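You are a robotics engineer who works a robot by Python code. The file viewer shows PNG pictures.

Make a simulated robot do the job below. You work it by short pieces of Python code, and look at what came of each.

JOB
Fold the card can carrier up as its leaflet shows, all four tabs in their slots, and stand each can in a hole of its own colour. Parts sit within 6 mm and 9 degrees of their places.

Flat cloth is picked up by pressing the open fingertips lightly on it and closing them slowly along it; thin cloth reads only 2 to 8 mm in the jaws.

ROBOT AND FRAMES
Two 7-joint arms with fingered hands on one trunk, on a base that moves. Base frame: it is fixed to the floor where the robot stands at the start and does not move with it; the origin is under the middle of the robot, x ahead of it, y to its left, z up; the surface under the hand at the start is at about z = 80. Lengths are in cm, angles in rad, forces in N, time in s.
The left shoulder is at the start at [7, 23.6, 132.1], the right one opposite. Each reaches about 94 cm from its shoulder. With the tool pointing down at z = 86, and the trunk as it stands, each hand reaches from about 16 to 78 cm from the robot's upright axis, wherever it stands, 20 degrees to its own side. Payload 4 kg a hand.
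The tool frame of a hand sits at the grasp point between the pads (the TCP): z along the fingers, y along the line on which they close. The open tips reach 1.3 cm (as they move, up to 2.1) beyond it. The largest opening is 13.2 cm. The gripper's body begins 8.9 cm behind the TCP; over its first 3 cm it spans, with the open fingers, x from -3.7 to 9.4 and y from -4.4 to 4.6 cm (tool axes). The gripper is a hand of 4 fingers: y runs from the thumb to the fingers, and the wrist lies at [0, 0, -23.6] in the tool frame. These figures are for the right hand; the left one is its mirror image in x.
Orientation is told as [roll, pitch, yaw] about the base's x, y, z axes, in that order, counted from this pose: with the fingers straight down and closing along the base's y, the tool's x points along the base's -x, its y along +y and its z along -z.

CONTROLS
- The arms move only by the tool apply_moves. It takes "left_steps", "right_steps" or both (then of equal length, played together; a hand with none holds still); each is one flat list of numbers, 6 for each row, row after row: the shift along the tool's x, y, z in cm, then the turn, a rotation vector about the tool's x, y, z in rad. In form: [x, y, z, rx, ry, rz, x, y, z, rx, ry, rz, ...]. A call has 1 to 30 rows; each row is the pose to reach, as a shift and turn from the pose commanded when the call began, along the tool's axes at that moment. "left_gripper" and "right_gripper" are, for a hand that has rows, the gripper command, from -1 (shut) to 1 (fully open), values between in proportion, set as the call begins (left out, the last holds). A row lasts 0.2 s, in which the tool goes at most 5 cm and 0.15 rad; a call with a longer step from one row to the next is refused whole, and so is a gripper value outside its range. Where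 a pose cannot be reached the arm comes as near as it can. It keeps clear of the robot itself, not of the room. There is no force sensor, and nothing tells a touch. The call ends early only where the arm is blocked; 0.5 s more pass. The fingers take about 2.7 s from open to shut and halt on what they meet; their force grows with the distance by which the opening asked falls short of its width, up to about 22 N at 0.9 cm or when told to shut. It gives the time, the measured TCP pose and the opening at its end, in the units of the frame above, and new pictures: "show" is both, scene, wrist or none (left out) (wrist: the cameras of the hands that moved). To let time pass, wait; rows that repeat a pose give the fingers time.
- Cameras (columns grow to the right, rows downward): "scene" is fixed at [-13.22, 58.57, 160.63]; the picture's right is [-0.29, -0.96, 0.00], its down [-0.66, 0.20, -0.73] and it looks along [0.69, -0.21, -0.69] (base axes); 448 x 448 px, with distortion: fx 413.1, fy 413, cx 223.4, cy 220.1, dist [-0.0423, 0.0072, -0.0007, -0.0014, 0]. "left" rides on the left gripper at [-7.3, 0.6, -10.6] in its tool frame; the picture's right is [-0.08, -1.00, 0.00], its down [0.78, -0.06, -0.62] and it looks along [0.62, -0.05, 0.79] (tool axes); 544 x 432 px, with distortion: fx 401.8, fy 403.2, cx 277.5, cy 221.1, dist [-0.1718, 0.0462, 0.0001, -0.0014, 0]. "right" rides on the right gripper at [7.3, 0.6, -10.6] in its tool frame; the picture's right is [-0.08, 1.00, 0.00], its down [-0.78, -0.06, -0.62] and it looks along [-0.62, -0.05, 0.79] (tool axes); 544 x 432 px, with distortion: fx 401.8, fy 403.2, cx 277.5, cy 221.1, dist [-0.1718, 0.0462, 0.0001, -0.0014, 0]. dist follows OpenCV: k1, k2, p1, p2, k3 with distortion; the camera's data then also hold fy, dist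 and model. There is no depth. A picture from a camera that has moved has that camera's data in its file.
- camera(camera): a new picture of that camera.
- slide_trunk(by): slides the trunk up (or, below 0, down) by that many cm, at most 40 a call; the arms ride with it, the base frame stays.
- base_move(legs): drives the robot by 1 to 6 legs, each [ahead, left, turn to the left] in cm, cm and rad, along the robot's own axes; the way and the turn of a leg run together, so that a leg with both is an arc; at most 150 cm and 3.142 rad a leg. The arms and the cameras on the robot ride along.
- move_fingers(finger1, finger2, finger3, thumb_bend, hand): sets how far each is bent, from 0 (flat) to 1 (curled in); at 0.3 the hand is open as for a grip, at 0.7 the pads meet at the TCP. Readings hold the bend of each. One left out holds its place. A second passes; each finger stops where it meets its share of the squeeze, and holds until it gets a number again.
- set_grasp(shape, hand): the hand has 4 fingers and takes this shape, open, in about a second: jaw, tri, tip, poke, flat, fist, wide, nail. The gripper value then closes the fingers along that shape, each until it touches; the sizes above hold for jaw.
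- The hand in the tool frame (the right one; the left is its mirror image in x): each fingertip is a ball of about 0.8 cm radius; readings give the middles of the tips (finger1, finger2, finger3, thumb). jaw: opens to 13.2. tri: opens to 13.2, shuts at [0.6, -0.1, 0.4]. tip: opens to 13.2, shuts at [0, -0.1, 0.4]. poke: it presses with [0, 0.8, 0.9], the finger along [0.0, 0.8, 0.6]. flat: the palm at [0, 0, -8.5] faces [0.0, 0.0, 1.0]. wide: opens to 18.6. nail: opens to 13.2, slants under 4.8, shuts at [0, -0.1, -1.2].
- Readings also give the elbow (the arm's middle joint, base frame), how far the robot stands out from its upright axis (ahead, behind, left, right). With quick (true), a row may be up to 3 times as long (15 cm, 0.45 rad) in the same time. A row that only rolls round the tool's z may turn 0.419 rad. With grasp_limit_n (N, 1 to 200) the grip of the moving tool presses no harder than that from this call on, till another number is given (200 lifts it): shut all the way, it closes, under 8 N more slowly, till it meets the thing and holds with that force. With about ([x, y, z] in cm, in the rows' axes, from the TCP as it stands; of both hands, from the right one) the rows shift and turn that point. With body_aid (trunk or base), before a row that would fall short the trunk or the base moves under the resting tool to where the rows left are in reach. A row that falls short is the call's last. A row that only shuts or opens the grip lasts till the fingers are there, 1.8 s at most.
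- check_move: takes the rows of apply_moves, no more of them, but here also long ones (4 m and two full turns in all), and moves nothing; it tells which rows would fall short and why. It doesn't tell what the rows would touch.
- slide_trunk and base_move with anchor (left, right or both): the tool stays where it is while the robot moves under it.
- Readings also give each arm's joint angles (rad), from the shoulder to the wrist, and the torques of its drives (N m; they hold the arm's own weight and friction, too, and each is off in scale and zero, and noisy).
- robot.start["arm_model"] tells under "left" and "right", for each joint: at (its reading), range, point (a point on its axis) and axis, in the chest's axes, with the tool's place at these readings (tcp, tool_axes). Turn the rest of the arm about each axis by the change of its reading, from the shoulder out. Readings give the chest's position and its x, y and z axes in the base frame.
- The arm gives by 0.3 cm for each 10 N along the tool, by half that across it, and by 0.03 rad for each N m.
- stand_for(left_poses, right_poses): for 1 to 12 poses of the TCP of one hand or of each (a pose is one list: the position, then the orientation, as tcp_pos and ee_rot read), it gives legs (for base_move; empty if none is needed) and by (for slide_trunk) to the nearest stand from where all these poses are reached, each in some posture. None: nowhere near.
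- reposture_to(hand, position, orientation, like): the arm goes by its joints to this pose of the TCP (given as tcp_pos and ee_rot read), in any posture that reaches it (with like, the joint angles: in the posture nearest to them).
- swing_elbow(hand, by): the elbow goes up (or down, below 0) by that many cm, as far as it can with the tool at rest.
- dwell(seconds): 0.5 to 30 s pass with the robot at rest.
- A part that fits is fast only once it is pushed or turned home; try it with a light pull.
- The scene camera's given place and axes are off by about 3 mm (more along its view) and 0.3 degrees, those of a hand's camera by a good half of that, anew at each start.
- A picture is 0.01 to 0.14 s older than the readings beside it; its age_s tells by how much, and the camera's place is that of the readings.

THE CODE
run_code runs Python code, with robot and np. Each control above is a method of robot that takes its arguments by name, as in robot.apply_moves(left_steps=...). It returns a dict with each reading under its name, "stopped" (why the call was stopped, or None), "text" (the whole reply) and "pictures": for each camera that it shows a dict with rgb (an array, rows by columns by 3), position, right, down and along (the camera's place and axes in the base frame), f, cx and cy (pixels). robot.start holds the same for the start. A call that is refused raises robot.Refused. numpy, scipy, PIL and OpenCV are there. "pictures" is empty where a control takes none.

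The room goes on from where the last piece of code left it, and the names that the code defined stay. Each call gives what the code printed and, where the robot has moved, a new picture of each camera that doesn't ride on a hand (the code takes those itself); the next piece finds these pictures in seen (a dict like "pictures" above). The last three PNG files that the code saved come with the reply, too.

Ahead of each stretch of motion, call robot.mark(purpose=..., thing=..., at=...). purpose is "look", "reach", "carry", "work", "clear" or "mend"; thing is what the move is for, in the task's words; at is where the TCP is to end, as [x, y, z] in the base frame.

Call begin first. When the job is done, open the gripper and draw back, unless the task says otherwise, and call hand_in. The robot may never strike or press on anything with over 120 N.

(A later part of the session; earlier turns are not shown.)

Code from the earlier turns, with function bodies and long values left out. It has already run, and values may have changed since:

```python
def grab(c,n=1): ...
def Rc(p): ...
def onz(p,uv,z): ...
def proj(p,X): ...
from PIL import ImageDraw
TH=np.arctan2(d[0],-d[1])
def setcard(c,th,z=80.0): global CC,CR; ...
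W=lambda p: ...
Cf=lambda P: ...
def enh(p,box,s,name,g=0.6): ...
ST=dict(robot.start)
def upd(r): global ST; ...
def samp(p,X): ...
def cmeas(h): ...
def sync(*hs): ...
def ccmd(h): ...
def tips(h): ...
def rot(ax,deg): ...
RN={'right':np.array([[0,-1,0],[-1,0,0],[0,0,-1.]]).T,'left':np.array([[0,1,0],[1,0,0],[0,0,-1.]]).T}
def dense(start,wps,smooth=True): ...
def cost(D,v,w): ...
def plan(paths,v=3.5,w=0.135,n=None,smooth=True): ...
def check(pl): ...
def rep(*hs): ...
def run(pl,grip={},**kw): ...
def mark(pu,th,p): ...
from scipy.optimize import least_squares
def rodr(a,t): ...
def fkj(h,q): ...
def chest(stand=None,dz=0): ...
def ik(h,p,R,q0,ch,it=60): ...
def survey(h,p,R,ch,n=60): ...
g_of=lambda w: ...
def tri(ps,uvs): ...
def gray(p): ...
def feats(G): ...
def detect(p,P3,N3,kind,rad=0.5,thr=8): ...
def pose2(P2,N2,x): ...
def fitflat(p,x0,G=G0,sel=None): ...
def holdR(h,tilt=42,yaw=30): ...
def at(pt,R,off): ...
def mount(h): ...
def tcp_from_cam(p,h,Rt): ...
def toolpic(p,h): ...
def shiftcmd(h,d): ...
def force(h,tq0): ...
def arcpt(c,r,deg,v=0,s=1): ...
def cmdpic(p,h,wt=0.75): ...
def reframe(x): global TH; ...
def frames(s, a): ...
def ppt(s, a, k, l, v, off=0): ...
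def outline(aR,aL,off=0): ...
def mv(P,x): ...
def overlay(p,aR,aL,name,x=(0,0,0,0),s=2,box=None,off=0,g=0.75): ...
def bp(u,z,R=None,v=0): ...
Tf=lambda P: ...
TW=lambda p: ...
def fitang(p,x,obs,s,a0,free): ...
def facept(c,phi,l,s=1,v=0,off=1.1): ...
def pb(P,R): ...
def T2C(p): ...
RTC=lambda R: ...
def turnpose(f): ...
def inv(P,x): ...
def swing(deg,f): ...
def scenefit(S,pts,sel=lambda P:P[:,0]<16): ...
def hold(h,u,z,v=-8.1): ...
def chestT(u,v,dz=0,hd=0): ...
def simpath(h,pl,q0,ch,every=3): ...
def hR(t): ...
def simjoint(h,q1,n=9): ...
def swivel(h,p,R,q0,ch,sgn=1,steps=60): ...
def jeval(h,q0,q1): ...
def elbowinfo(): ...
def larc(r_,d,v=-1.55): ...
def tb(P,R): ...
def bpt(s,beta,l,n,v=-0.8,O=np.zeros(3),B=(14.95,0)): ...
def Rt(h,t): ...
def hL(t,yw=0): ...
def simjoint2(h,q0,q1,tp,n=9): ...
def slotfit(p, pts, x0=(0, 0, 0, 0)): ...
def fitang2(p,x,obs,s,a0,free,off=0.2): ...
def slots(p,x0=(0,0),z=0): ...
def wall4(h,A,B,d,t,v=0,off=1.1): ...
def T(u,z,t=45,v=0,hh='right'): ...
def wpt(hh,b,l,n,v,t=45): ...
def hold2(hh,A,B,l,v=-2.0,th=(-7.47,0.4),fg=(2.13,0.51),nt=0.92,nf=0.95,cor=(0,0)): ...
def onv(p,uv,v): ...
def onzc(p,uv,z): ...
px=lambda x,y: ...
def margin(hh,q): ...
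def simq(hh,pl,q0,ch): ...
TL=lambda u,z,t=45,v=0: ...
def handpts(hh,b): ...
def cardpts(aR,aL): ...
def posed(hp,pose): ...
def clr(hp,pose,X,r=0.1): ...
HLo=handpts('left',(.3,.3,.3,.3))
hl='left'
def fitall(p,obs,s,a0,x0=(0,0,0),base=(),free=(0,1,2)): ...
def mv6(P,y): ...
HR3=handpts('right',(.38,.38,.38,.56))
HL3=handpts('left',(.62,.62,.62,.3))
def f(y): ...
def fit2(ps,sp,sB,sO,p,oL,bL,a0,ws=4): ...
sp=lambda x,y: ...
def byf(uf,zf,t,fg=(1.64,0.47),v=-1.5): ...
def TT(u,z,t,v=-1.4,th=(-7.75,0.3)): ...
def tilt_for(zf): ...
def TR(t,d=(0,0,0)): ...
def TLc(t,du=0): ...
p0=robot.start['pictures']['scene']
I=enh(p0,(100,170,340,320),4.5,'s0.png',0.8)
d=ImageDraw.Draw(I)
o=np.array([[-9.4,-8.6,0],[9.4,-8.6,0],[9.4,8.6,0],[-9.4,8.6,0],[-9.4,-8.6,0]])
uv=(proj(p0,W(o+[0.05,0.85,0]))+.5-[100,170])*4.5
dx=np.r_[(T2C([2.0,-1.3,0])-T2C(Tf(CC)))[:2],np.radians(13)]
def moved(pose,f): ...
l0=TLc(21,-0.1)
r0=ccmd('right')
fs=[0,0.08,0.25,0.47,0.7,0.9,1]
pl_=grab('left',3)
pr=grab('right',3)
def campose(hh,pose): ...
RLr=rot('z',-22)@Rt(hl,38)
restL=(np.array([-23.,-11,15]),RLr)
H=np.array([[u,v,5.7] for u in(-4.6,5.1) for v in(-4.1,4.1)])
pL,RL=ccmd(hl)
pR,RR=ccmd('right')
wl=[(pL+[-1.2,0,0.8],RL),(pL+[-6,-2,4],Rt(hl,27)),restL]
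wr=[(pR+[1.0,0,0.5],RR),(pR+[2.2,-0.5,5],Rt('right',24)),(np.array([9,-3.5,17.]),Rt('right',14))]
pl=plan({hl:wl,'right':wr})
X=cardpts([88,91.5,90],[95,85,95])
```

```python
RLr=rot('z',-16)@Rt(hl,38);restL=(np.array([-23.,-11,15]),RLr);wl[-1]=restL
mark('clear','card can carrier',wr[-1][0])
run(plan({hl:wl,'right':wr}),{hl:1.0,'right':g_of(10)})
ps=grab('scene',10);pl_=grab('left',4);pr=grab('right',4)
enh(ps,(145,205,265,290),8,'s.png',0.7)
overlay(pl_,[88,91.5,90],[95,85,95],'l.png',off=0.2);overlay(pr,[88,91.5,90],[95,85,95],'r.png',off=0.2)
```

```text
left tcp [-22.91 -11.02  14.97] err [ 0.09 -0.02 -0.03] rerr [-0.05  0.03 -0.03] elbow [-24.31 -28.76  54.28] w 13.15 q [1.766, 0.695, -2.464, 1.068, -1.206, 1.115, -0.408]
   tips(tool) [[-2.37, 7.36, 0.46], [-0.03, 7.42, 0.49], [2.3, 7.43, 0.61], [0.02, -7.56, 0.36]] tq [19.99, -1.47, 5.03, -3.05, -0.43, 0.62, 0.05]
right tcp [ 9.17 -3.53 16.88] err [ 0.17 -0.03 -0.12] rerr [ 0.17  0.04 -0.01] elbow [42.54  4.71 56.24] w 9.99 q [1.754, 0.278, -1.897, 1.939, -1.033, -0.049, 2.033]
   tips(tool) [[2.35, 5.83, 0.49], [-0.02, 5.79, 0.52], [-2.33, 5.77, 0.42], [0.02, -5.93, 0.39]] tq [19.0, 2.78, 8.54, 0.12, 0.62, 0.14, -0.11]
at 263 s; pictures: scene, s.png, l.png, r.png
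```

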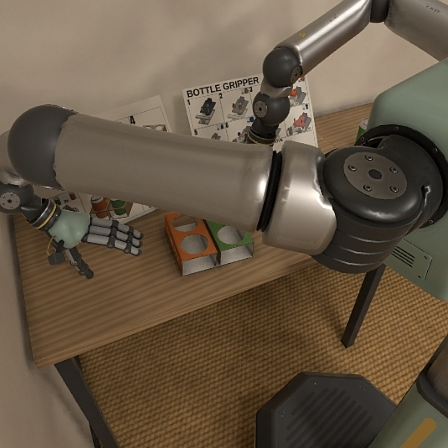

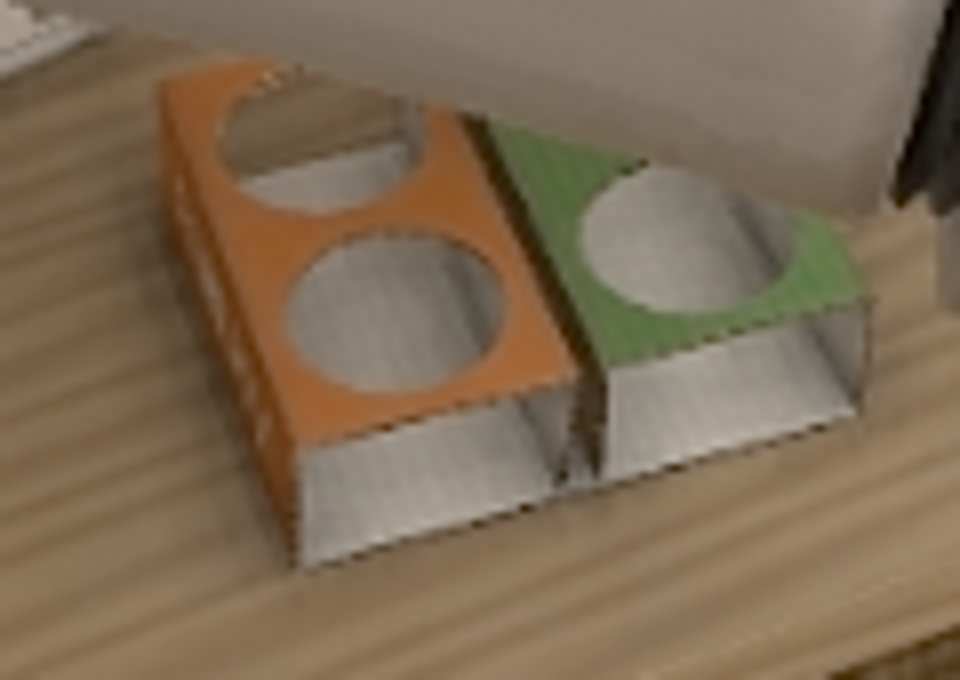

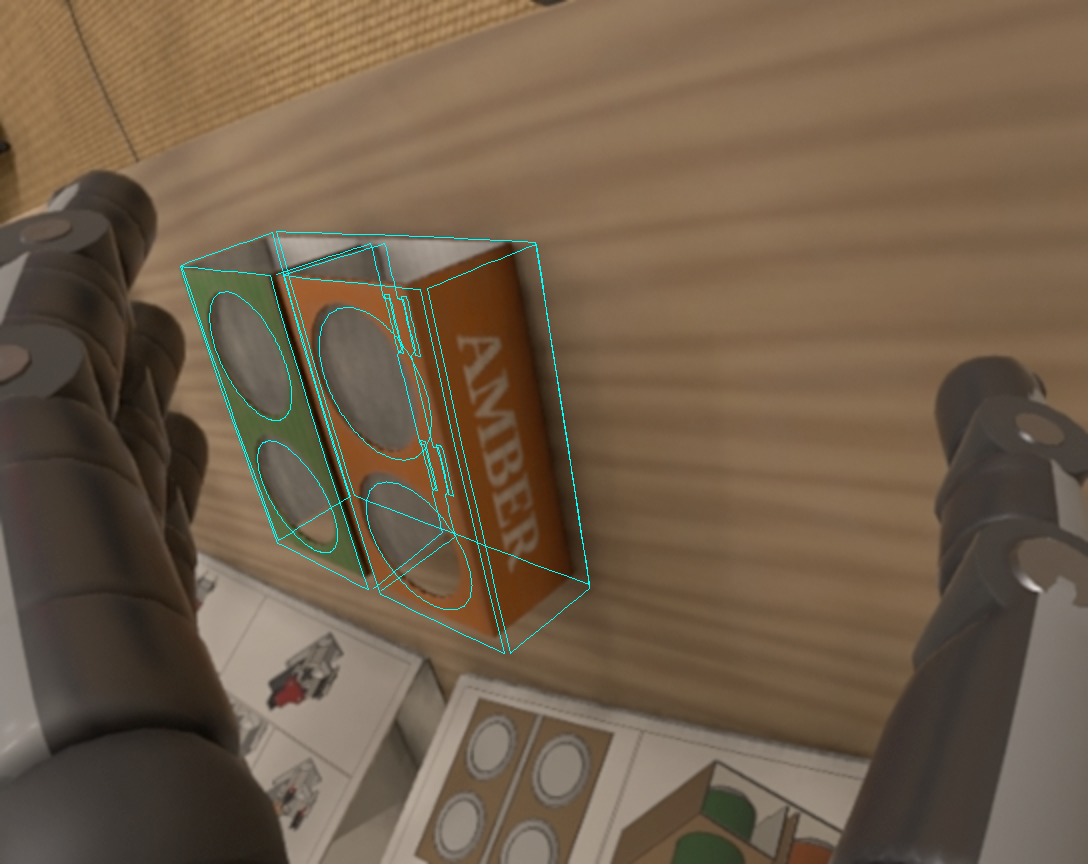

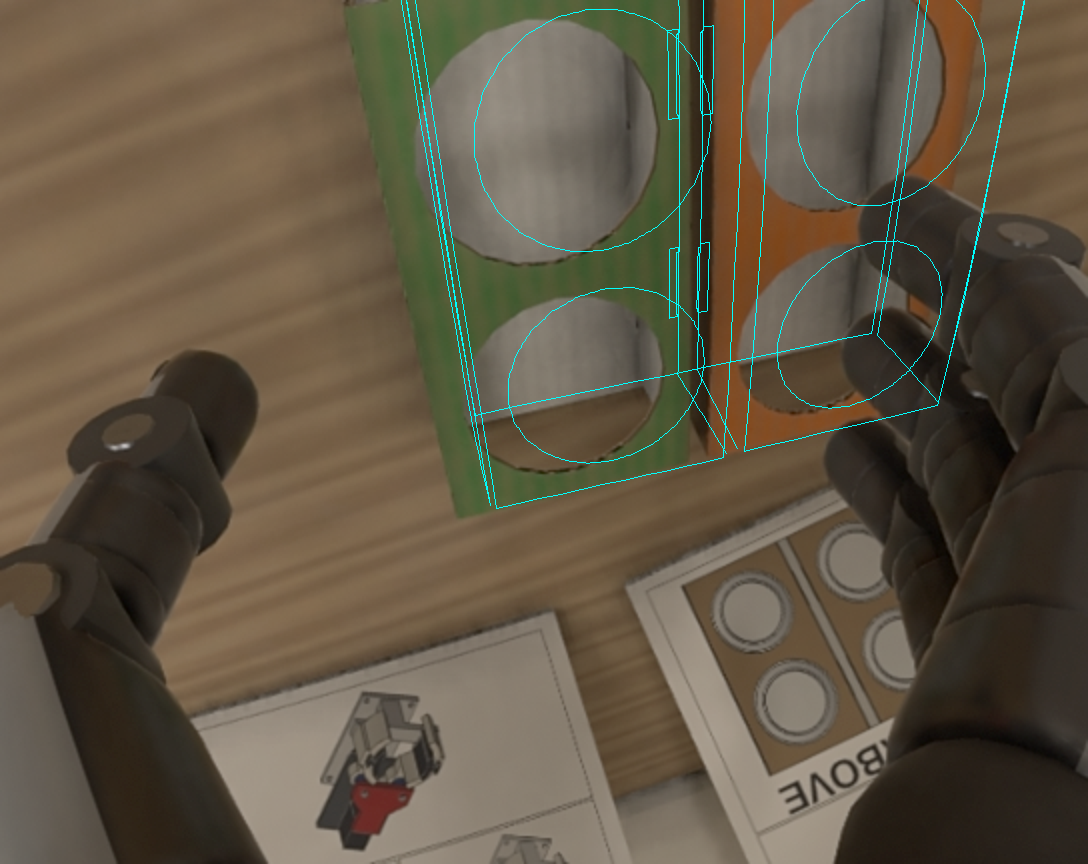

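```python
def score(im,side):
    im=im.astype(float)+1
    return (im[...,1]/(0.6*im[...,0]+0.4*im[...,2])) if side>0 else im[...,0]/im[...,2]*(im[...,0]/im[...,1])
def hole(p,c,side,z=5.7,it=3,show=None):
    c=np.array(c,float);thr=1.17 if side>0 else 3.6;n=0;sd=9
    for k in range(it):
        w=(1.2,0.6,0.4)[min(k,2)];an=np.linspace(0,2*np.pi,72,endpoint=False);rr=np.linspace(3.45-w,3.45+min(w,.8),60)
        P=np.stack([c[0]+np.outer(np.cos(an),rr),c[1]+np.outer(np.sin(an),rr),np.full((72,60),z)],-1)
        uv=proj(p,W(P.reshape(-1,3))).reshape(72,60,2);S=score(samp(p,W(P)),side)>thr;pts=[]
        for i in range(72):
            if uv[i].min()<1 or uv[i,:,0].max()>p['rgb'].shape[1]-2 or uv[i,:,1].max()>p['rgb'].shape[0]-2: continue
            j=[j for j in range(5,54) if not S[i,j-5:j].any() and S[i,j:j+6].all()]
            if j: pts.append(P[i,j[0],:2])
        pts=np.array(pts);n=len(pts)
        if n<12: return None
        o=least_squares(lambda y:np.linalg.norm(pts-y[:2],axis=1)-y[2],[*c,3.45],loss='cauchy',f_scale=0.06) if n>40 else least_squares(lambda y:np.linalg.norm(pts-y[:2],axis=1)-3.45,[*c,3.45],loss='cauchy',f_scale=0.06)
        c=o.x[:2];sd=np.median(abs(o.fun))
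    return np.r_[c,o.x[2],n,sd]
HN={'Rn':(5.15,-4.1),'Rf':(5.15,4.1),'Ln':(-4.55,-4.1),'Lf':(-4.55,4.1)}
for nm,p,d in(('right',pr,(1.4,0.2)),('left',pl_,(0.3,-0.3))):
    for z in(5.7,5.2):
        print(nm,z,{k:hole(p,np.array(c)+d,1 if k[0]=='R' else -1,z) for k,c in HN.items()})
```

```text
right 5.7 {'Rn': array([ 6.8 , -3.96,  3.48, 72.  ,  0.01]), 'Rf': array([ 6.65,  4.18,  3.46, 71.  ,  0.02]), 'Ln': array([-2.85, -4.15,  3.45, 50.  ,  0.02]), 'Lf': array([-3.  ,  3.94,  3.41, 49.  ,  0.03])}
right 5.2 {'Rn': array([ 6.69, -3.8 ,  3.56, 71.  ,  0.02]), 'Rf': array([ 6.54,  4.53,  3.55, 72.  ,  0.02]), 'Ln': array([-3.18, -4.  ,  3.53, 50.  ,  0.02]), 'Lf': array([-3.32,  4.29,  3.48, 48.  ,  0.02])}
left 5.7 {'Rn': array([ 5.44, -4.17,  3.33, 67.  ,  0.02]), 'Rf': array([ 5.26,  3.72,  3.35, 64.  ,  0.03]), 'Ln': array([-4.01, -4.34,  3.25, 72.  ,  0.05]), 'Lf': array([-4.18,  3.52,  3.23, 63.  ,  0.04])}
left 5.2 {'Rn': array([ 6.44, -3.83,  3.42, 64.  ,  0.03]), 'Rf': array([ 6.27,  4.29,  3.44, 63.  ,  0.03]), 'Ln': array([-3.26, -4.  ,  3.34, 72.  ,  0.05]), 'Lf': array([-3.43,  4.08,  3.31, 66.  ,  0.05])}
at 263 s; pictures: none, as the robot has not moved
```

```python
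reframe([1.6,0,0.02,0])
HW={k:hole(pr,c,1 if k[0]=='R' else -1)[:2] for k,c in HN.items()};print(HW)
c0=onz(p0,(100+414/4.5-.5,170+342/4.5-.5),CC[2]).ravel();print('start centre',Tf(c0)-[0.3,0.8,0],'now',Tf(CC),np.degrees(TH))
CANS={'O1':(58.7,0.8),'O2':(63.5,-11.3),'G1':(72.2,-21.3),'G2':(86.7,-22.3)}
CANC={k:Cf([*v,CC[2]]) for k,v in CANS.items()};print(CANC,[Cf([*v,CC[2]]) for v in((79,-1.5),(73,-10.5),(75,-35),(86,-45))])
R0r=RN['right']
ch=chest();q=np.array(ST['right_joint angles'])
for yaw in(0,15,30):
  Ry=rot('z',yaw)@R0r
  for k in('G1','G2'):
    c=CANC[k];wp=[(np.array([30,-2,23.]),R0r),(c+[0,0,20],Ry),(c+[0,0,9],Ry),(c+[0,0,23],Ry),(np.array([5.1,4.1,22]),R0r),(np.array([5.1,4.1,9]),R0r)]
    print(yaw,k,simq('right',plan({'right':wp})['right'],q,ch))
for yaw in(0,-25,25):
  for v in(4.1,-4.1):
    Ry=rot('z',yaw)@R0r;c=CANC['O1'];wp=[(c+[0,0,20],R0r),(c+[0,0,9],R0r),(c+[0,0,23],R0r),(np.array([-4.6,v,22]),Ry),(np.array([-4.6,v,9]),Ry)]
    print(yaw,v,simq('right',plan({'right':wp})['right'],q,ch))
```

```text
{'Rn': array([ 5.12, -4.07]), 'Rf': array([5.13, 4.08]), 'Ln': array([-4.54, -4.06]), 'Lf': array([-4.51,  4.03])}
start centre [-0.34 -0.75 -0.02] now [ 4.19 -1.55 -0.02] 3.3367054154009947
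{'O1': array([39.73, -3.89,  0.  ]), 'O2': array([52.09,  0.2 ,  0.  ]), 'G1': array([62.58,  8.3 ,  0.  ]), 'G2': array([64.42, 22.72,  0.  ])} [array([43.21, 16.24,  0.  ]), array([51.84,  9.73,  0.  ]), array([76.42, 10.3 ,  0.  ]), array([87.04, 20.7 ,  0.  ])]
0 G1 (array([ 1.74, -0.08, -2.22,  1.35, -0.95,  0.3 ,  1.83]), 'e 19.4 margin 0.00 elbow u 34..81 z 50..66')
0 G2 (array([ 1.62, -0.02, -2.03,  1.3 , -1.14,  0.17,  1.71]), 'e 0.0 margin 0.00 elbow u 35..76 z 51..62')
15 G1 (array([ 1.73, -0.07, -2.21,  1.35, -0.96,  0.29,  1.82]), 'e 19.4 margin 0.00 elbow u 34..81 z 50..66')
15 G2 (array([ 1.61, -0.01, -2.01,  1.29, -1.15,  0.16,  1.7 ]), 'e 0.0 margin 0.00 elbow u 35..76 z 51..62')
30 G1 (array([ 1.72, -0.06, -2.19,  1.34, -0.98,  0.28,  1.81]), 'e 19.5 margin 0.00 elbow u 34..81 z 50..66')
30 G2 (array([ 1.6 , -0.01, -2.  ,  1.29, -1.17,  0.15,  1.69]), 'e 0.0 margin 0.00 elbow u 36..76 z 51..62')
0 4.1 (array([ 1.59, -0.39, -2.21,  0.76, -1.1 ,  0.47,  1.63]), 'e 0.0 margin 0.01 elbow u 25..71 z 50..62')
0 -4.1 (array([ 1.64, -0.35, -2.11,  1.1 , -1.09,  0.31,  1.87]), 'e 0.0 margin 0.00 elbow u 25..71 z 52..62')
-25 4.1 (array([ 1.57, -0.39, -2.18,  0.74, -1.13,  0.44,  2.03]), 'e 0.0 margin 0.01 elbow u 25..71 z 49..62')
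-25 -4.1 (array([ 1.62, -0.35, -2.08,  1.08, -1.11,  0.28,  2.29]), 'e 0.0 margin 0.01 elbow u 26..71 z 51..62')
25 4.1 (array([ 1.6 , -0.39, -2.25,  0.78, -1.07,  0.49,  1.22]), 'e 0.0 margin 0.01 elbow u 24..71 z 50..62')
25 -4.1 (array([ 1.66, -0.36, -2.13,  1.11, -1.06,  0.33,  1.46]), 'e 0.0 margin 0.01 elbow u 25..71 z 52..63')
at 263 s; pictures: none, as the robot has not moved
```

```python
print(robot.start['right_joint angles'] if 'right_joint angles' in robot.start else '')
c=CANC['G1'];wp=[(np.array([30,-2,21.]),R0r),(c+[0,0,19],R0r),(c+[0,0,9],R0r),(c+[0,0,22],R0r),(np.array([5.1,4.1,21]),R0r),(np.array([5.1,4.1,9]),R0r)]
pl=plan({'right':wp},v=4.5)
simpath('right',pl['right'],q,chest(),3)
check(pl)
for dz in(5,10):
  for k,hl_ in(('G1',(5.1,4.1)),('G2',(5.1,-4.1)),('O2',(-4.6,4.1)),('O1',(-4.6,-4.1))):
    c=CANC[k];wp=[(np.array([30,-2,21.]),R0r),(c+[0,0,19],R0r),(c+[0,0,9],R0r),(c+[0,0,22],R0r),(np.array([*hl_,22]),R0r),(np.array([*hl_,9]),R0r)]
    print(dz,k,simq('right',plan({'right':wp})['right'],q,chest(dz=dz)))
```

```text
[1.751, 0.648, -1.761, 1.778, -1.461, 0.12, 1.124]
   0 e 0.0 [ 1.77  0.31 -1.9   1.97 -1.05 -0.02  2.03] elbow(T) [46.45 -1.37 56.8 ] wrist(T) [20.09 -6.63 48.28]
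   3 e 0.0 [ 1.9   0.57 -1.94  2.21 -1.18  0.08  1.99] elbow(T) [55.61 -2.89 59.91] wrist(T) [28.99 -7.26 51.71]
   6 e 0.0 [ 2.    0.91 -2.05  2.36 -1.3   0.1   1.77] elbow(T) [66.73 -7.62 59.62] wrist(T) [39.49 -6.55 52.39]
   9 e 0.0 [ 2.12  1.32 -2.15  2.28 -1.45  0.06  1.29] elbow(T) [ 76.95 -16.81  55.29] wrist(T) [52.23 -3.63 52.11]
   12 e 2.2 [ 2.75  1.49 -2.57  1.99 -1.47  0.05  0.8 ] elbow(T) [ 79.09 -20.44  54.67] wrist(T) [62.77  2.26 51.  ]
   15 e 0.0 [ 2.22  1.52 -2.57  1.85 -1.22 -0.07  0.67] elbow(T) [ 80.09 -22.16  51.02] wrist(T) [67.7   1.24 41.33]
   18 e 4.0 [ 2.48  1.42 -2.57  1.9  -1.47  0.09  0.79] elbow(T) [ 77.77 -18.78  57.38] wrist(T) [61.74  4.11 53.63]
   21 e 0.0 [ 2.4   1.17 -2.51  2.14 -1.28  0.17  1.22] elbow(T) [ 74.68 -15.46  60.58] wrist(T) [52.3   0.07 53.29]
   24 e 0.0 [ 2.2   0.79 -2.33  2.12 -1.11  0.22  1.59] elbow(T) [64.03 -7.92 64.59] wrist(T) [39.46 -0.22 53.1 ]
   27 e 0.0 [ 2.07  0.44 -2.18  1.93 -1.06  0.29  1.8 ] elbow(T) [51.81 -4.02 65.01] wrist(T) [26.64 -0.48 52.79]
   30 e 0.0 [ 1.98  0.08 -2.1   1.58 -1.07  0.4   1.86] elbow(T) [39.35 -4.27 63.35] wrist(T) [13.67 -1.   52.17]
   33 e 0.0 [ 1.78 -0.06 -2.2   1.38 -0.97  0.32  1.84] elbow(T) [34.27 -4.09 56.25] wrist(T) [10.06 -0.34 42.29]
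   34 e 0.0 [ 1.73 -0.07 -2.22  1.35 -0.95  0.3   1.83] elbow(T) [33.81 -4.07 54.73] wrist(T) [10.01 -0.19 40.12]
right hand would fall short: row 11, 12, 13, 16, 25, 26, 27, 28, 29, 30 (row 11: joint 3, 5 at its end (1 is at the shoulder); short by 2.1 cm and 0.0 rad; another posture of the arm reaches the last pose; with body_aid the robot looks for a place from which the rows are in reach)
right fingertips at the last pose, as now bent (base frame): [[62.1, 41.3, 88.4], [64.4, 41.4, 88.4], [66.7, 41.5, 88.4], [65.1, 29.6, 88.5]]
5 G1 (array([ 1.51, -0.04, -2.05,  1.2 , -1.11,  0.11,  1.65]), 'e 0.2 margin 0.00 elbow u 35..81 z 53..63')
5 G2 (array([ 1.55, -0.07, -2.07,  1.45, -1.07,  0.03,  1.9 ]), 'e 0.0 margin 0.19 elbow u 34..76 z 54..63')
5 O2 (array([ 1.43, -0.4 , -2.15,  0.62, -1.12,  0.34,  1.51]), 'e 0.5 margin 0.00 elbow u 24..80 z 50..64')
5 O1 (array([ 1.52, -0.39, -2.17,  0.99, -1.05,  0.27,  1.82]), 'e 0.0 margin 0.02 elbow u 25..70 z 53..64')
10 G1 (array([ 1.46, -0.11, -2.19,  1.1 , -0.97,  0.16,  1.66]), 'e 0.0 margin 0.05 elbow u 33..80 z 56..67')
10 G2 (array([ 1.45, -0.1 , -2.13,  1.34, -1.01,  0.  ,  1.85]), 'e 0.0 margin 0.14 elbow u 33..75 z 55..66')
10 O2 (array([ 1.34, -0.4 , -2.21,  0.58, -1.03,  0.31,  1.51]), 'e 1.4 margin 0.00 elbow u 24..79 z 52..67')
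10 O1 (array([ 1.3 , -0.4 , -2.03,  0.75, -1.15,  0.08,  1.59]), 'e 0.0 margin 0.00 elbow u 24..68 z 52..66')
at 263 s; pictures: scene
```

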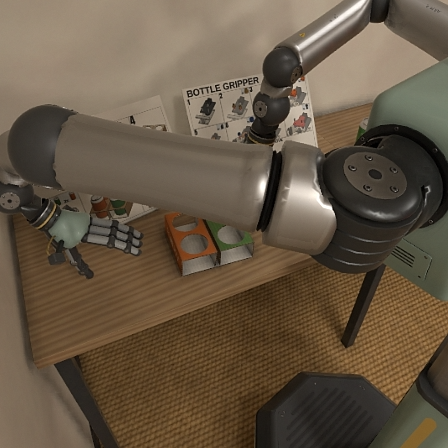

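```python
SEQ=(('G1',(5.1,4.1)),('G2',(5.1,-4.1)),('O2',(-4.6,4.1)),('O1',(-4.6,-4.1)))
for dz in(0,6,10,14):
  for pitch in(0,12,22):
    qq=q.copy();s=''
    for k,hp in SEQ:
        c=CANC[k];Rg=rot('x',pitch)@R0r;Rp=rot('z',10)@Rg
        wp=[(np.array([hp[0]+8,hp[1],18.]),Rp),(c+[0,0,19],Rg),(c+[0,0,9],Rg),(c+[0,0,22],Rg),(np.array([*hp,22]),Rp),(np.array([*hp,9]),Rp),(np.array([*hp,16]),Rp)]
        D=dense(wp[0],wp[1:],False);P=[(D[0][i],D[1][i].as_matrix()) for i in range(0,400,8)]
        qq,t=simq('right',P,qq,chest(dz=dz));s+=' | '+k+' '+t[:17]
    print(dz,pitch,s)
```

```text
0 0  | G1 e 14.0 margin 0.0 | G2 e 0.0 margin 0.00 | O2 e 1.0 margin 0.00 | O1 e 0.0 margin 0.00
0 12  | G1 e 22.1 margin 0.0 | G2 e 22.0 margin 0.0 | O2 e 24.4 margin 0.0 | O1 e 31.0 margin 0.0
0 22  | G1 e 0.0 margin 0.00 | G2 e 0.0 margin 0.03 | O2 e 3.6 margin 0.00 | O1 e 5.8 margin 0.00
6 0  | G1 e 0.0 margin 0.01 | G2 e 0.0 margin 0.04 | O2 e 0.4 margin 0.00 | O1 e 0.0 margin 0.04
6 12  | G1 e 0.0 margin 0.00 | G2 e 0.0 margin 0.09 | O2 e 0.0 margin 0.00 | O1 e 1.6 margin 0.00
6 22  | G1 e 0.0 margin 0.00 | G2 e 0.0 margin 0.13 | O2 e 2.0 margin 0.00 | O1 e 3.9 margin 0.00
10 0  | G1 e 0.0 margin 0.00 | G2 e 0.0 margin 0.01 | O2 e 1.1 margin 0.00 | O1 e 0.0 margin 0.00
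10 12  | G1 e 0.0 margin 0.00 | G2 e 0.0 margin 0.08 | O2 e 0.0 margin 0.00 | O1 e 0.0 margin 0.00
10 22  | G1 e 0.0 margin 0.00 | G2 e 0.0 margin 0.13 | O2 e 0.0 margin 0.00 | O1 e 1.8 margin 0.00
14 0  | G1 e 0.0 margin 0.00 | G2 e 0.0 margin 0.00 | O2 e 1.9 margin 0.00 | O1 e 0.0 margin 0.00
14 12  | G1 e 0.0 margin 0.00 | G2 e 0.0 margin 0.05 | O2 e 0.0 margin 0.00 | O1 e 0.0 margin 0.00
14 22  | G1 e 0.0 margin 0.00 | G2 e 0.0 margin 0.08 | O2 e 0.0 margin 0.00 | O1 e 0.0 margin 0.00
at 263 s; pictures: none, as the robot has not moved
```

```python
Rg=rot('x',12)@R0r;c=CANC['G1']
mark('reach','first green can',c+[0,-1,19])
r=upd(robot.slide_trunk(by=11));sync();rep('right','left');print(ST['chest position'])
wp=[(np.array([35,0,24.]),Rg),(c+[0,-1,19],Rg),(c+[0,0,9],Rg),(c+[0,0,22],Rg),(np.array([5.1,4.1,21]),Rg),(np.array([5.1,4.1,9]),Rg)]
check(plan({'right':wp},v=4.5))
```

```text
right tcp [ 7.39 -3.54 27.87] err [0. 0. 0.] rerr [0. 0. 0.] elbow [40.78  3.94 67.25] w 9.99 q [1.747, 0.278, -1.892, 1.937, -1.038, -0.052, 2.03]
   tips(tool) [[2.35, 5.83, 0.49], [-0.02, 5.79, 0.52], [-2.33, 5.77, 0.42], [0.02, -5.93, 0.39]] tq [19.59, 3.27, 8.9, 0.67, 0.43, 0.09, 0.06]
left tcp [-24.82 -10.43  25.89] err [0. 0. 0.] rerr [0. 0. 0.] elbow [-26.49 -28.25  64.83] w 13.15 q [1.752, 0.695, -2.442, 1.054, -1.237, 1.105, -0.435]
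   tips(tool) [[-2.37, 7.36, 0.46], [-0.03, 7.42, 0.49], [2.3, 7.43, 0.61], [0.02, -7.56, 0.36]] tq [20.43, -1.36, 5.09, -2.97, -0.47, 0.57, 0.05]
[17.55, 11.13, 141.98]
every row is in reach
right fingertips at the last pose, as now bent (base frame): [[62.1, 41.4, 88.1], [64.4, 41.5, 88.5], [66.6, 41.6, 89.0], [65.0, 29.7, 88.6]]
at 265 s; pictures: scene
```

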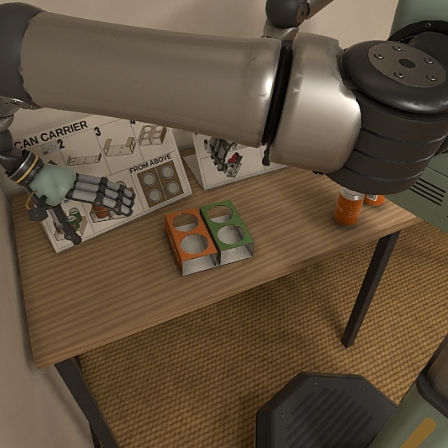

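```python
wp=[(np.array([35,0,25.]),Rg),(c+[0,-1.5,18],Rg)]
run(plan({'right':wp},v=4.5))
pr=grab('right',4)
def drawcan(p,cs,name,s=2,g=0.75,z0=-0.2):
    I=enh(p,(0,0,p['rgb'].shape[1],p['rgb'].shape[0]),s,name,g);d=ImageDraw.Draw(I);an=np.linspace(0,2*np.pi,49)
    for c in cs:
        zz=c[2] if len(c)>2 else 0
        for z,r in((11.5,2.7),(10.2,3.3),(0.8,3.3)):
            X=W(np.stack([c[0]+r*np.cos(an),c[1]+r*np.sin(an),0*an+z+z0+zz],1));cc=(X-p['position'])@Rc(p).T
            if (cc[:,2]>1).all() and (np.hypot(cc[:,0],cc[:,1])<1.3*cc[:,2]).all(): d.line([tuple(x) for x in (proj(p,X)+.5)*s],fill=(0,255,255))
    I.save(name);return I
drawcan(pr,list(CANC.values()),'r.png')
```

```text
right tcp [62.8   6.69 18.1 ] err [ 0.23 -0.12  0.1 ] rerr [-0.25  0.   -0.01] elbow [ 80.12 -19.73  60.3 ] w 9.99 q [1.74, 1.719, -2.189, 2.039, -0.998, -0.342, 0.602]
   tips(tool) [[2.35, 5.83, 0.49], [-0.02, 5.79, 0.52], [-2.33, 5.77, 0.42], [0.02, -5.93, 0.39]] tq [6.12, -1.59, 7.34, 2.36, 0.4, 0.09, -0.03]
at 269 s; pictures: scene, r.png
```

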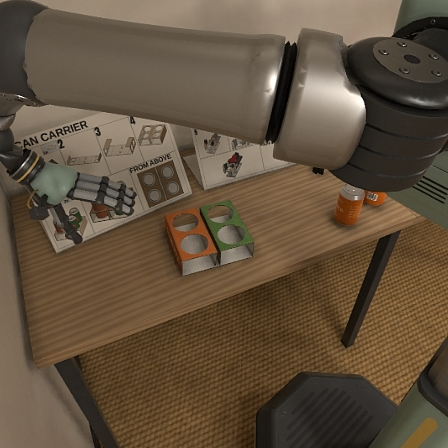

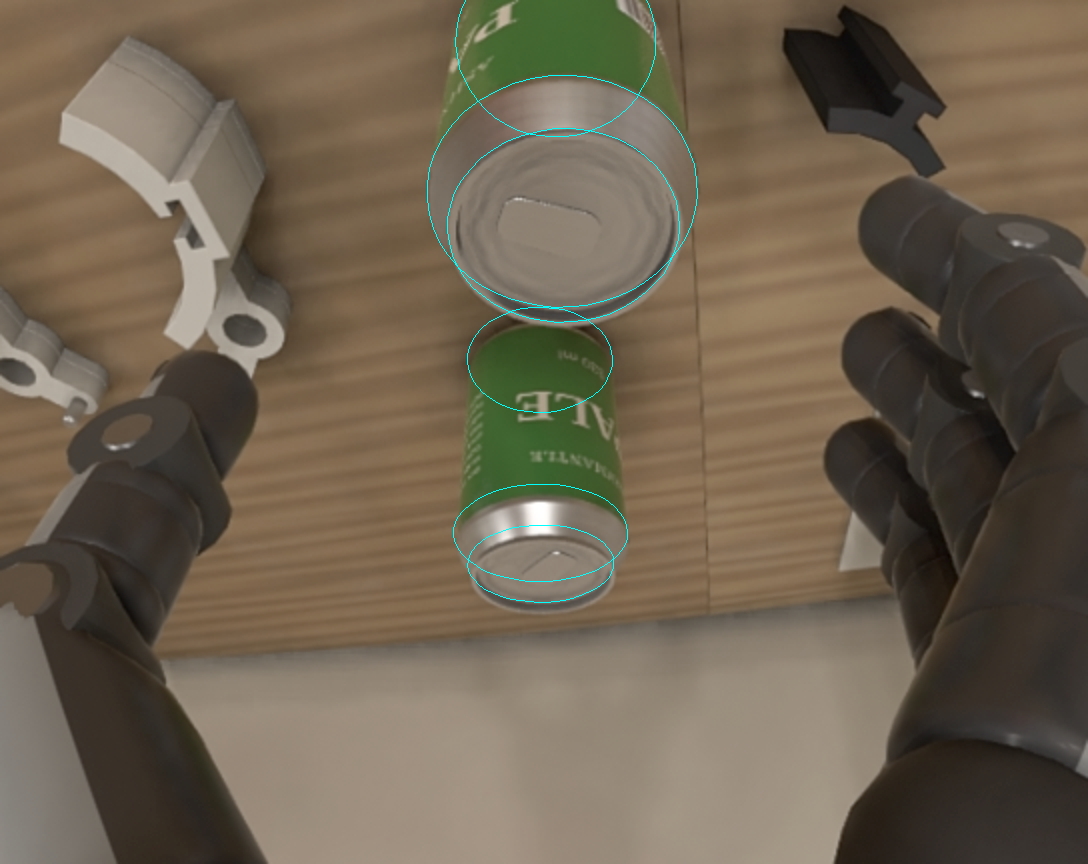

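```python
CANC['G2']=np.r_[onzc(pr,(542/2-.25,572/2-.25),11.3)[:2],0];print(CANC['G2'])
def grasp(c,R,name):
    g=np.array([c[0],c[1],8.7])-R@np.array([0,-0.08,0.45])*[1,1,0]
    mark('reach',name,g)
    run(plan({'right':[(g+[0,0,4.5],R),(g,R)]},v=3))
    run({'right':[(g,R)]},{'right':-1.0});print(ST['right_bend'],tips('right'));return g
g=grasp(c,Rg,'first green can')
pr=grab('right',2);drawcan(pr,[c],'r.png',s=1.5)
```

```text
[64.4  23.15  0.  ]
right tcp [62.5   8.11  8.59] err [-0.   -0.1  -0.11] rerr [-0.25  0.   -0.13] elbow [ 77.22 -12.68  59.85] w 9.99 q [1.492, 1.484, -2.295, 1.836, -0.613, -0.316, 0.597]
   tips(tool) [[2.35, 5.83, 0.49], [-0.02, 5.79, 0.52], [-2.33, 5.77, 0.42], [0.02, -5.93, 0.39]] tq [8.21, 2.83, 6.24, 1.84, 0.52, -0.01, 0.0]
right tcp [62.52  8.06  8.58] err [ 0.03 -0.15 -0.12] rerr [-0.31  0.11  0.07] elbow [ 77.22 -12.68  59.85] w 5.47 q [1.492, 1.485, -2.295, 1.836, -0.613, -0.316, 0.595]
   tips(tool) [[2.33, 3.12, 0.58], [0.07, 3.99, 0.56], [-2.36, 3.27, 0.49], [-0.01, -3.78, 0.37]] tq [8.99, 2.79, 6.45, 1.31, 0.47, -0.14, -0.04]
[0.56, 0.51, 0.55, 0.53] [[59.4   5.89  7.55]
 [58.53  8.1   8.03]
 [59.25 10.46  8.58]
 [66.3   8.15  8.21]]
at 273 s; pictures: scene, r.png
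```

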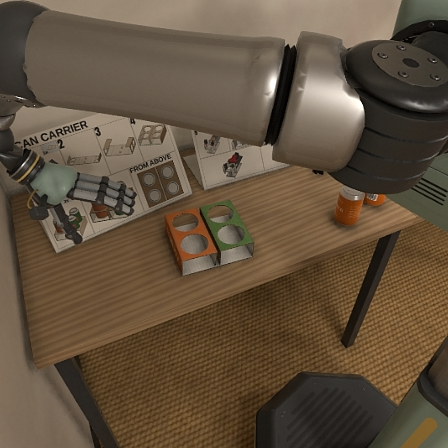

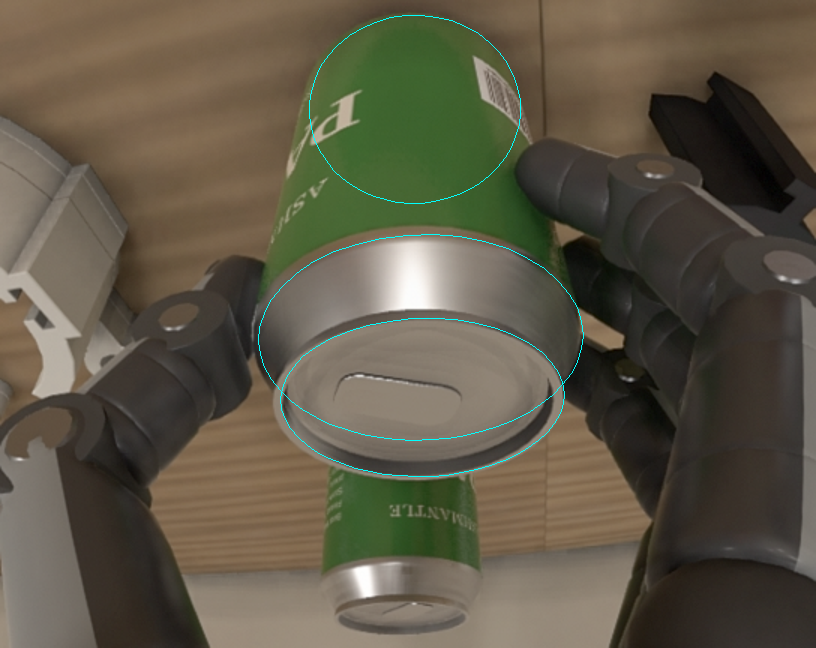

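```python
def canintool(cxy,hh='right'):
    P,R=cmeas(hh);return R.T@(np.array([cxy[0],cxy[1],-0.2])-P)
CB=canintool([62.63,8.27]);print(CB)
def over(hp,zb,R): return (np.array([hp[0],hp[1],zb])-R@CB,R)
hp=HW['Rf']
wp=[(g+[0,0,3],Rg),(g+[-3,0.5,10.5],Rg),(g+[-14,0.3,13],Rg),(np.array([22,5,20.]),Rg),over(hp,7.3,Rg)]
mark('carry','first green can',over(hp,0,Rg)[0])
pl=plan({'right':wp},v=4);run(pl)
def look(tag=''):
    global pr,pl_,ps
    pr=grab('right',3);P,R=cmeas('right');b=P+R@CB;print('can bottom',b)
    I=drawcan(pr,[b],'r.png',z0=0);d=ImageDraw.Draw(I);an=np.linspace(0,2*np.pi,49)
    for k,cc in HW.items():
        X=W(np.stack([cc[0]+3.45*np.cos(an),cc[1]+3.45*np.sin(an),0*an+5.7],1));cm=(X-pr['position'])@Rc(pr).T;ok=(cm[:,2]>1)&(np.hypot(cm[:,0],cm[:,1])<1.2*cm[:,2]);uv=(proj(pr,X)+.5)*2
        for i in range(48):
            if ok[i] and ok[i+1]: d.line([*uv[i],*uv[i+1]],fill=(255,0,255))
    I.save('r.png')
    print({k:hole(pr,cc,1 if k[0]=='R' else -1) for k,cc in HW.items()})
    ps=grab('scene',6);enh(ps,(150,150,280,285),7,'s.png',0.7)
    pl_=grab('left',3);enh(pl_,(60,60,300,300),4,'l.png',0.7)
look()
```

```text
[ 1.57 -0.12  8.64]
right tcp [ 4.83  3.63 16.21] err [-0.18 -0.19  0.13] rerr [-0.31 -0.11 -0.04] elbow [31.26  0.66 57.62] w 5.44 q [1.457, -0.021, -1.925, 1.354, -1.243, -0.243, 1.763]
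   tips(tool) [[2.27, 2.92, 0.46], [0.01, 3.88, 0.53], [-2.36, 3.27, 0.49], [-0.01, -3.78, 0.37]] tq [23.02, 1.68, 8.55, 1.07, -0.03, -0.24, -0.08]
can bottom [4.97 3.84 7.43]
{'Rn': None, 'Rf': array([ 5.14,  4.3 ,  3.45, 20.  ,  0.02]), 'Ln': None, 'Lf': array([-4.51,  4.29,  3.44, 45.  ,  0.01])}
at 277 s; pictures: scene, r.png, s.png, l.png
```

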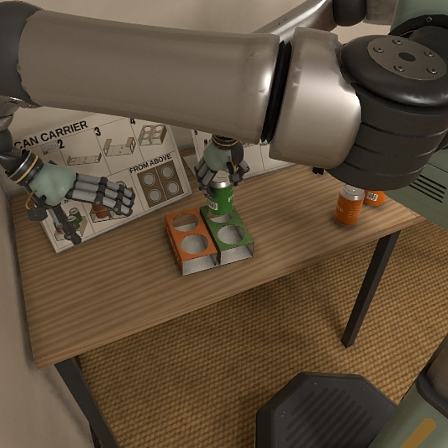

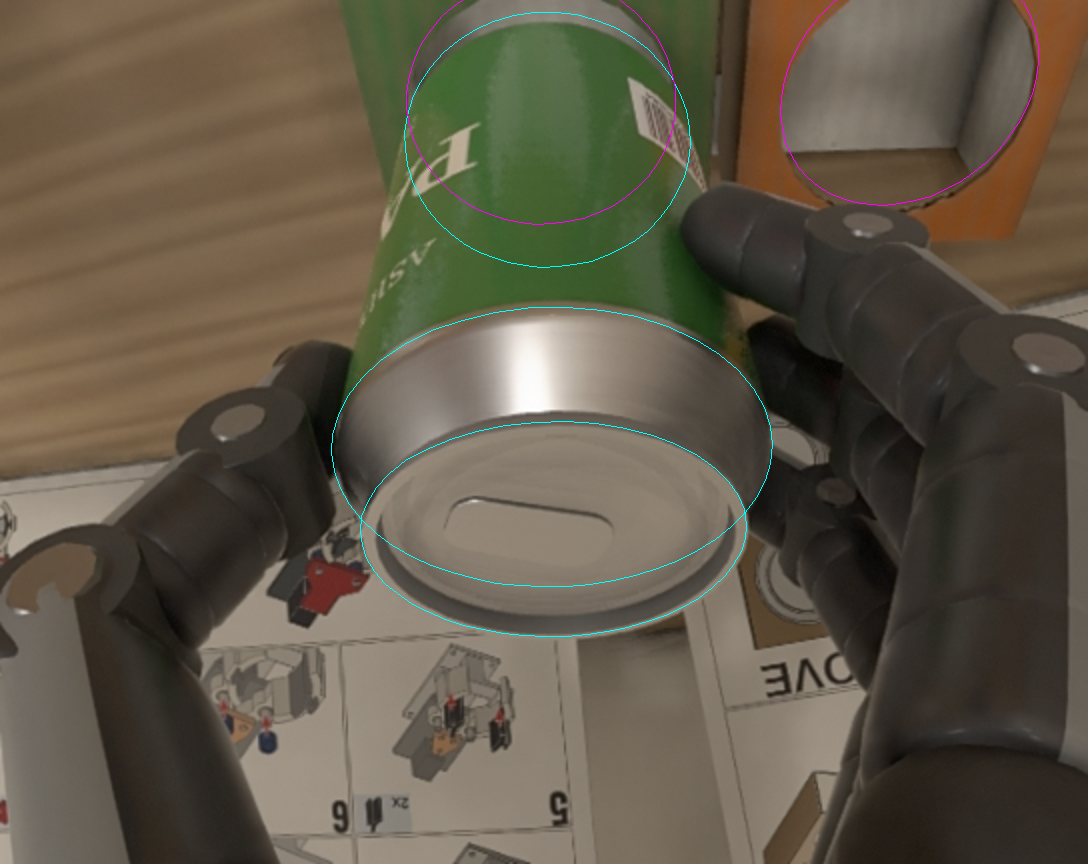

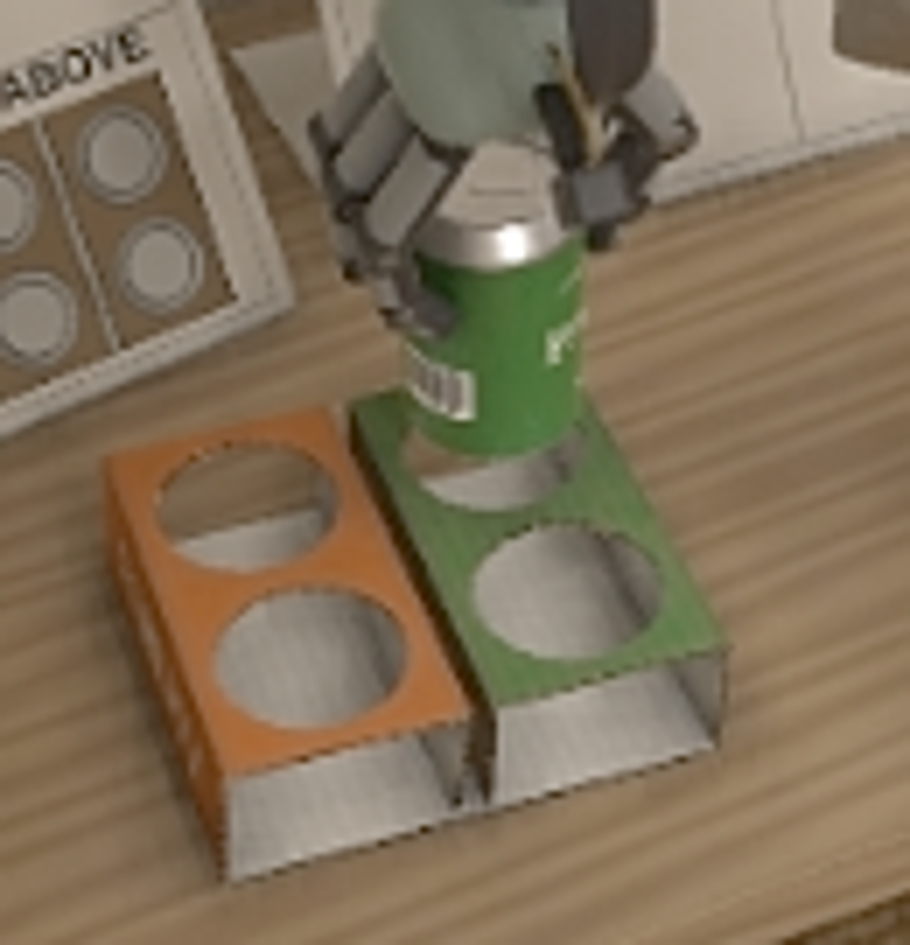

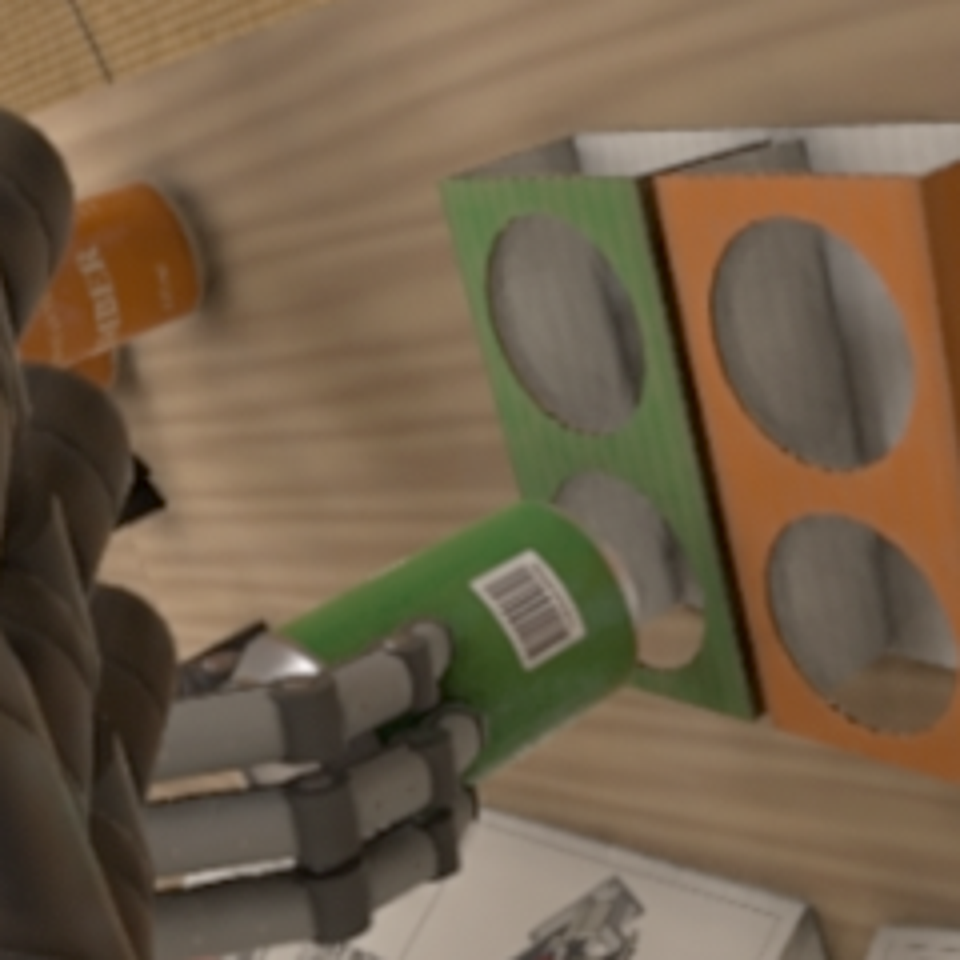

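```python
def insert(dxy,R):
    P,_=ccmd('right');zb=(P+R@CB)[2];P=P+[*dxy,0];at_=lambda z:(P+[0,0,z-zb],R)
    run({'right':[at_(z) for z in(6.9,6.3,5.6,4.8,4.0)]})
    e=cmeas('right')[0]-ccmd('right')[0]
    if e[2]>0.45: print('held up');return False
    run({'right':[at_(z) for z in(3.0,1.7,0.6,0.0,-0.2)]});return True
insert((0.04,0.2),Rg)
look()
```

```text
right tcp [ 5.18  4.02 12.77] err [ 0.14 -0.   -0.01] rerr [-0.31 -0.11 -0.04] elbow [30.77  0.13 55.54] w 5.44 q [1.4, -0.035, -1.958, 1.285, -1.185, -0.265, 1.712]
   tips(tool) [[2.27, 2.92, 0.46], [0.01, 3.88, 0.53], [-2.36, 3.27, 0.49], [-0.01, -3.78, 0.37]] tq [22.76, 0.58, 8.54, 1.08, 0.05, -0.26, 0.06]
right tcp [5.16 4.09 8.99] err [0.11 0.07 0.41] rerr [-0.03 -0.    0.04] elbow [30.52 -0.86 53.03] w 5.44 q [1.326, -0.061, -1.997, 1.185, -1.115, -0.288, 1.651]
   tips(tool) [[2.27, 2.92, 0.46], [0.01, 3.88, 0.53], [-2.34, 3.17, 0.5], [-0.01, -3.78, 0.37]] tq [18.42, -0.44, 6.07, 1.51, 0.22, 0.32, -0.07]
can bottom [5.28 4.35 0.21]
{'Rn': None, 'Rf': array([ 5.17,  4.26,  3.45, 15.  ,  0.04]), 'Ln': None, 'Lf': array([-4.53,  4.32,  3.45, 12.  ,  0.  ])}
at 280 s; pictures: scene, r.png, s.png, l.png
```

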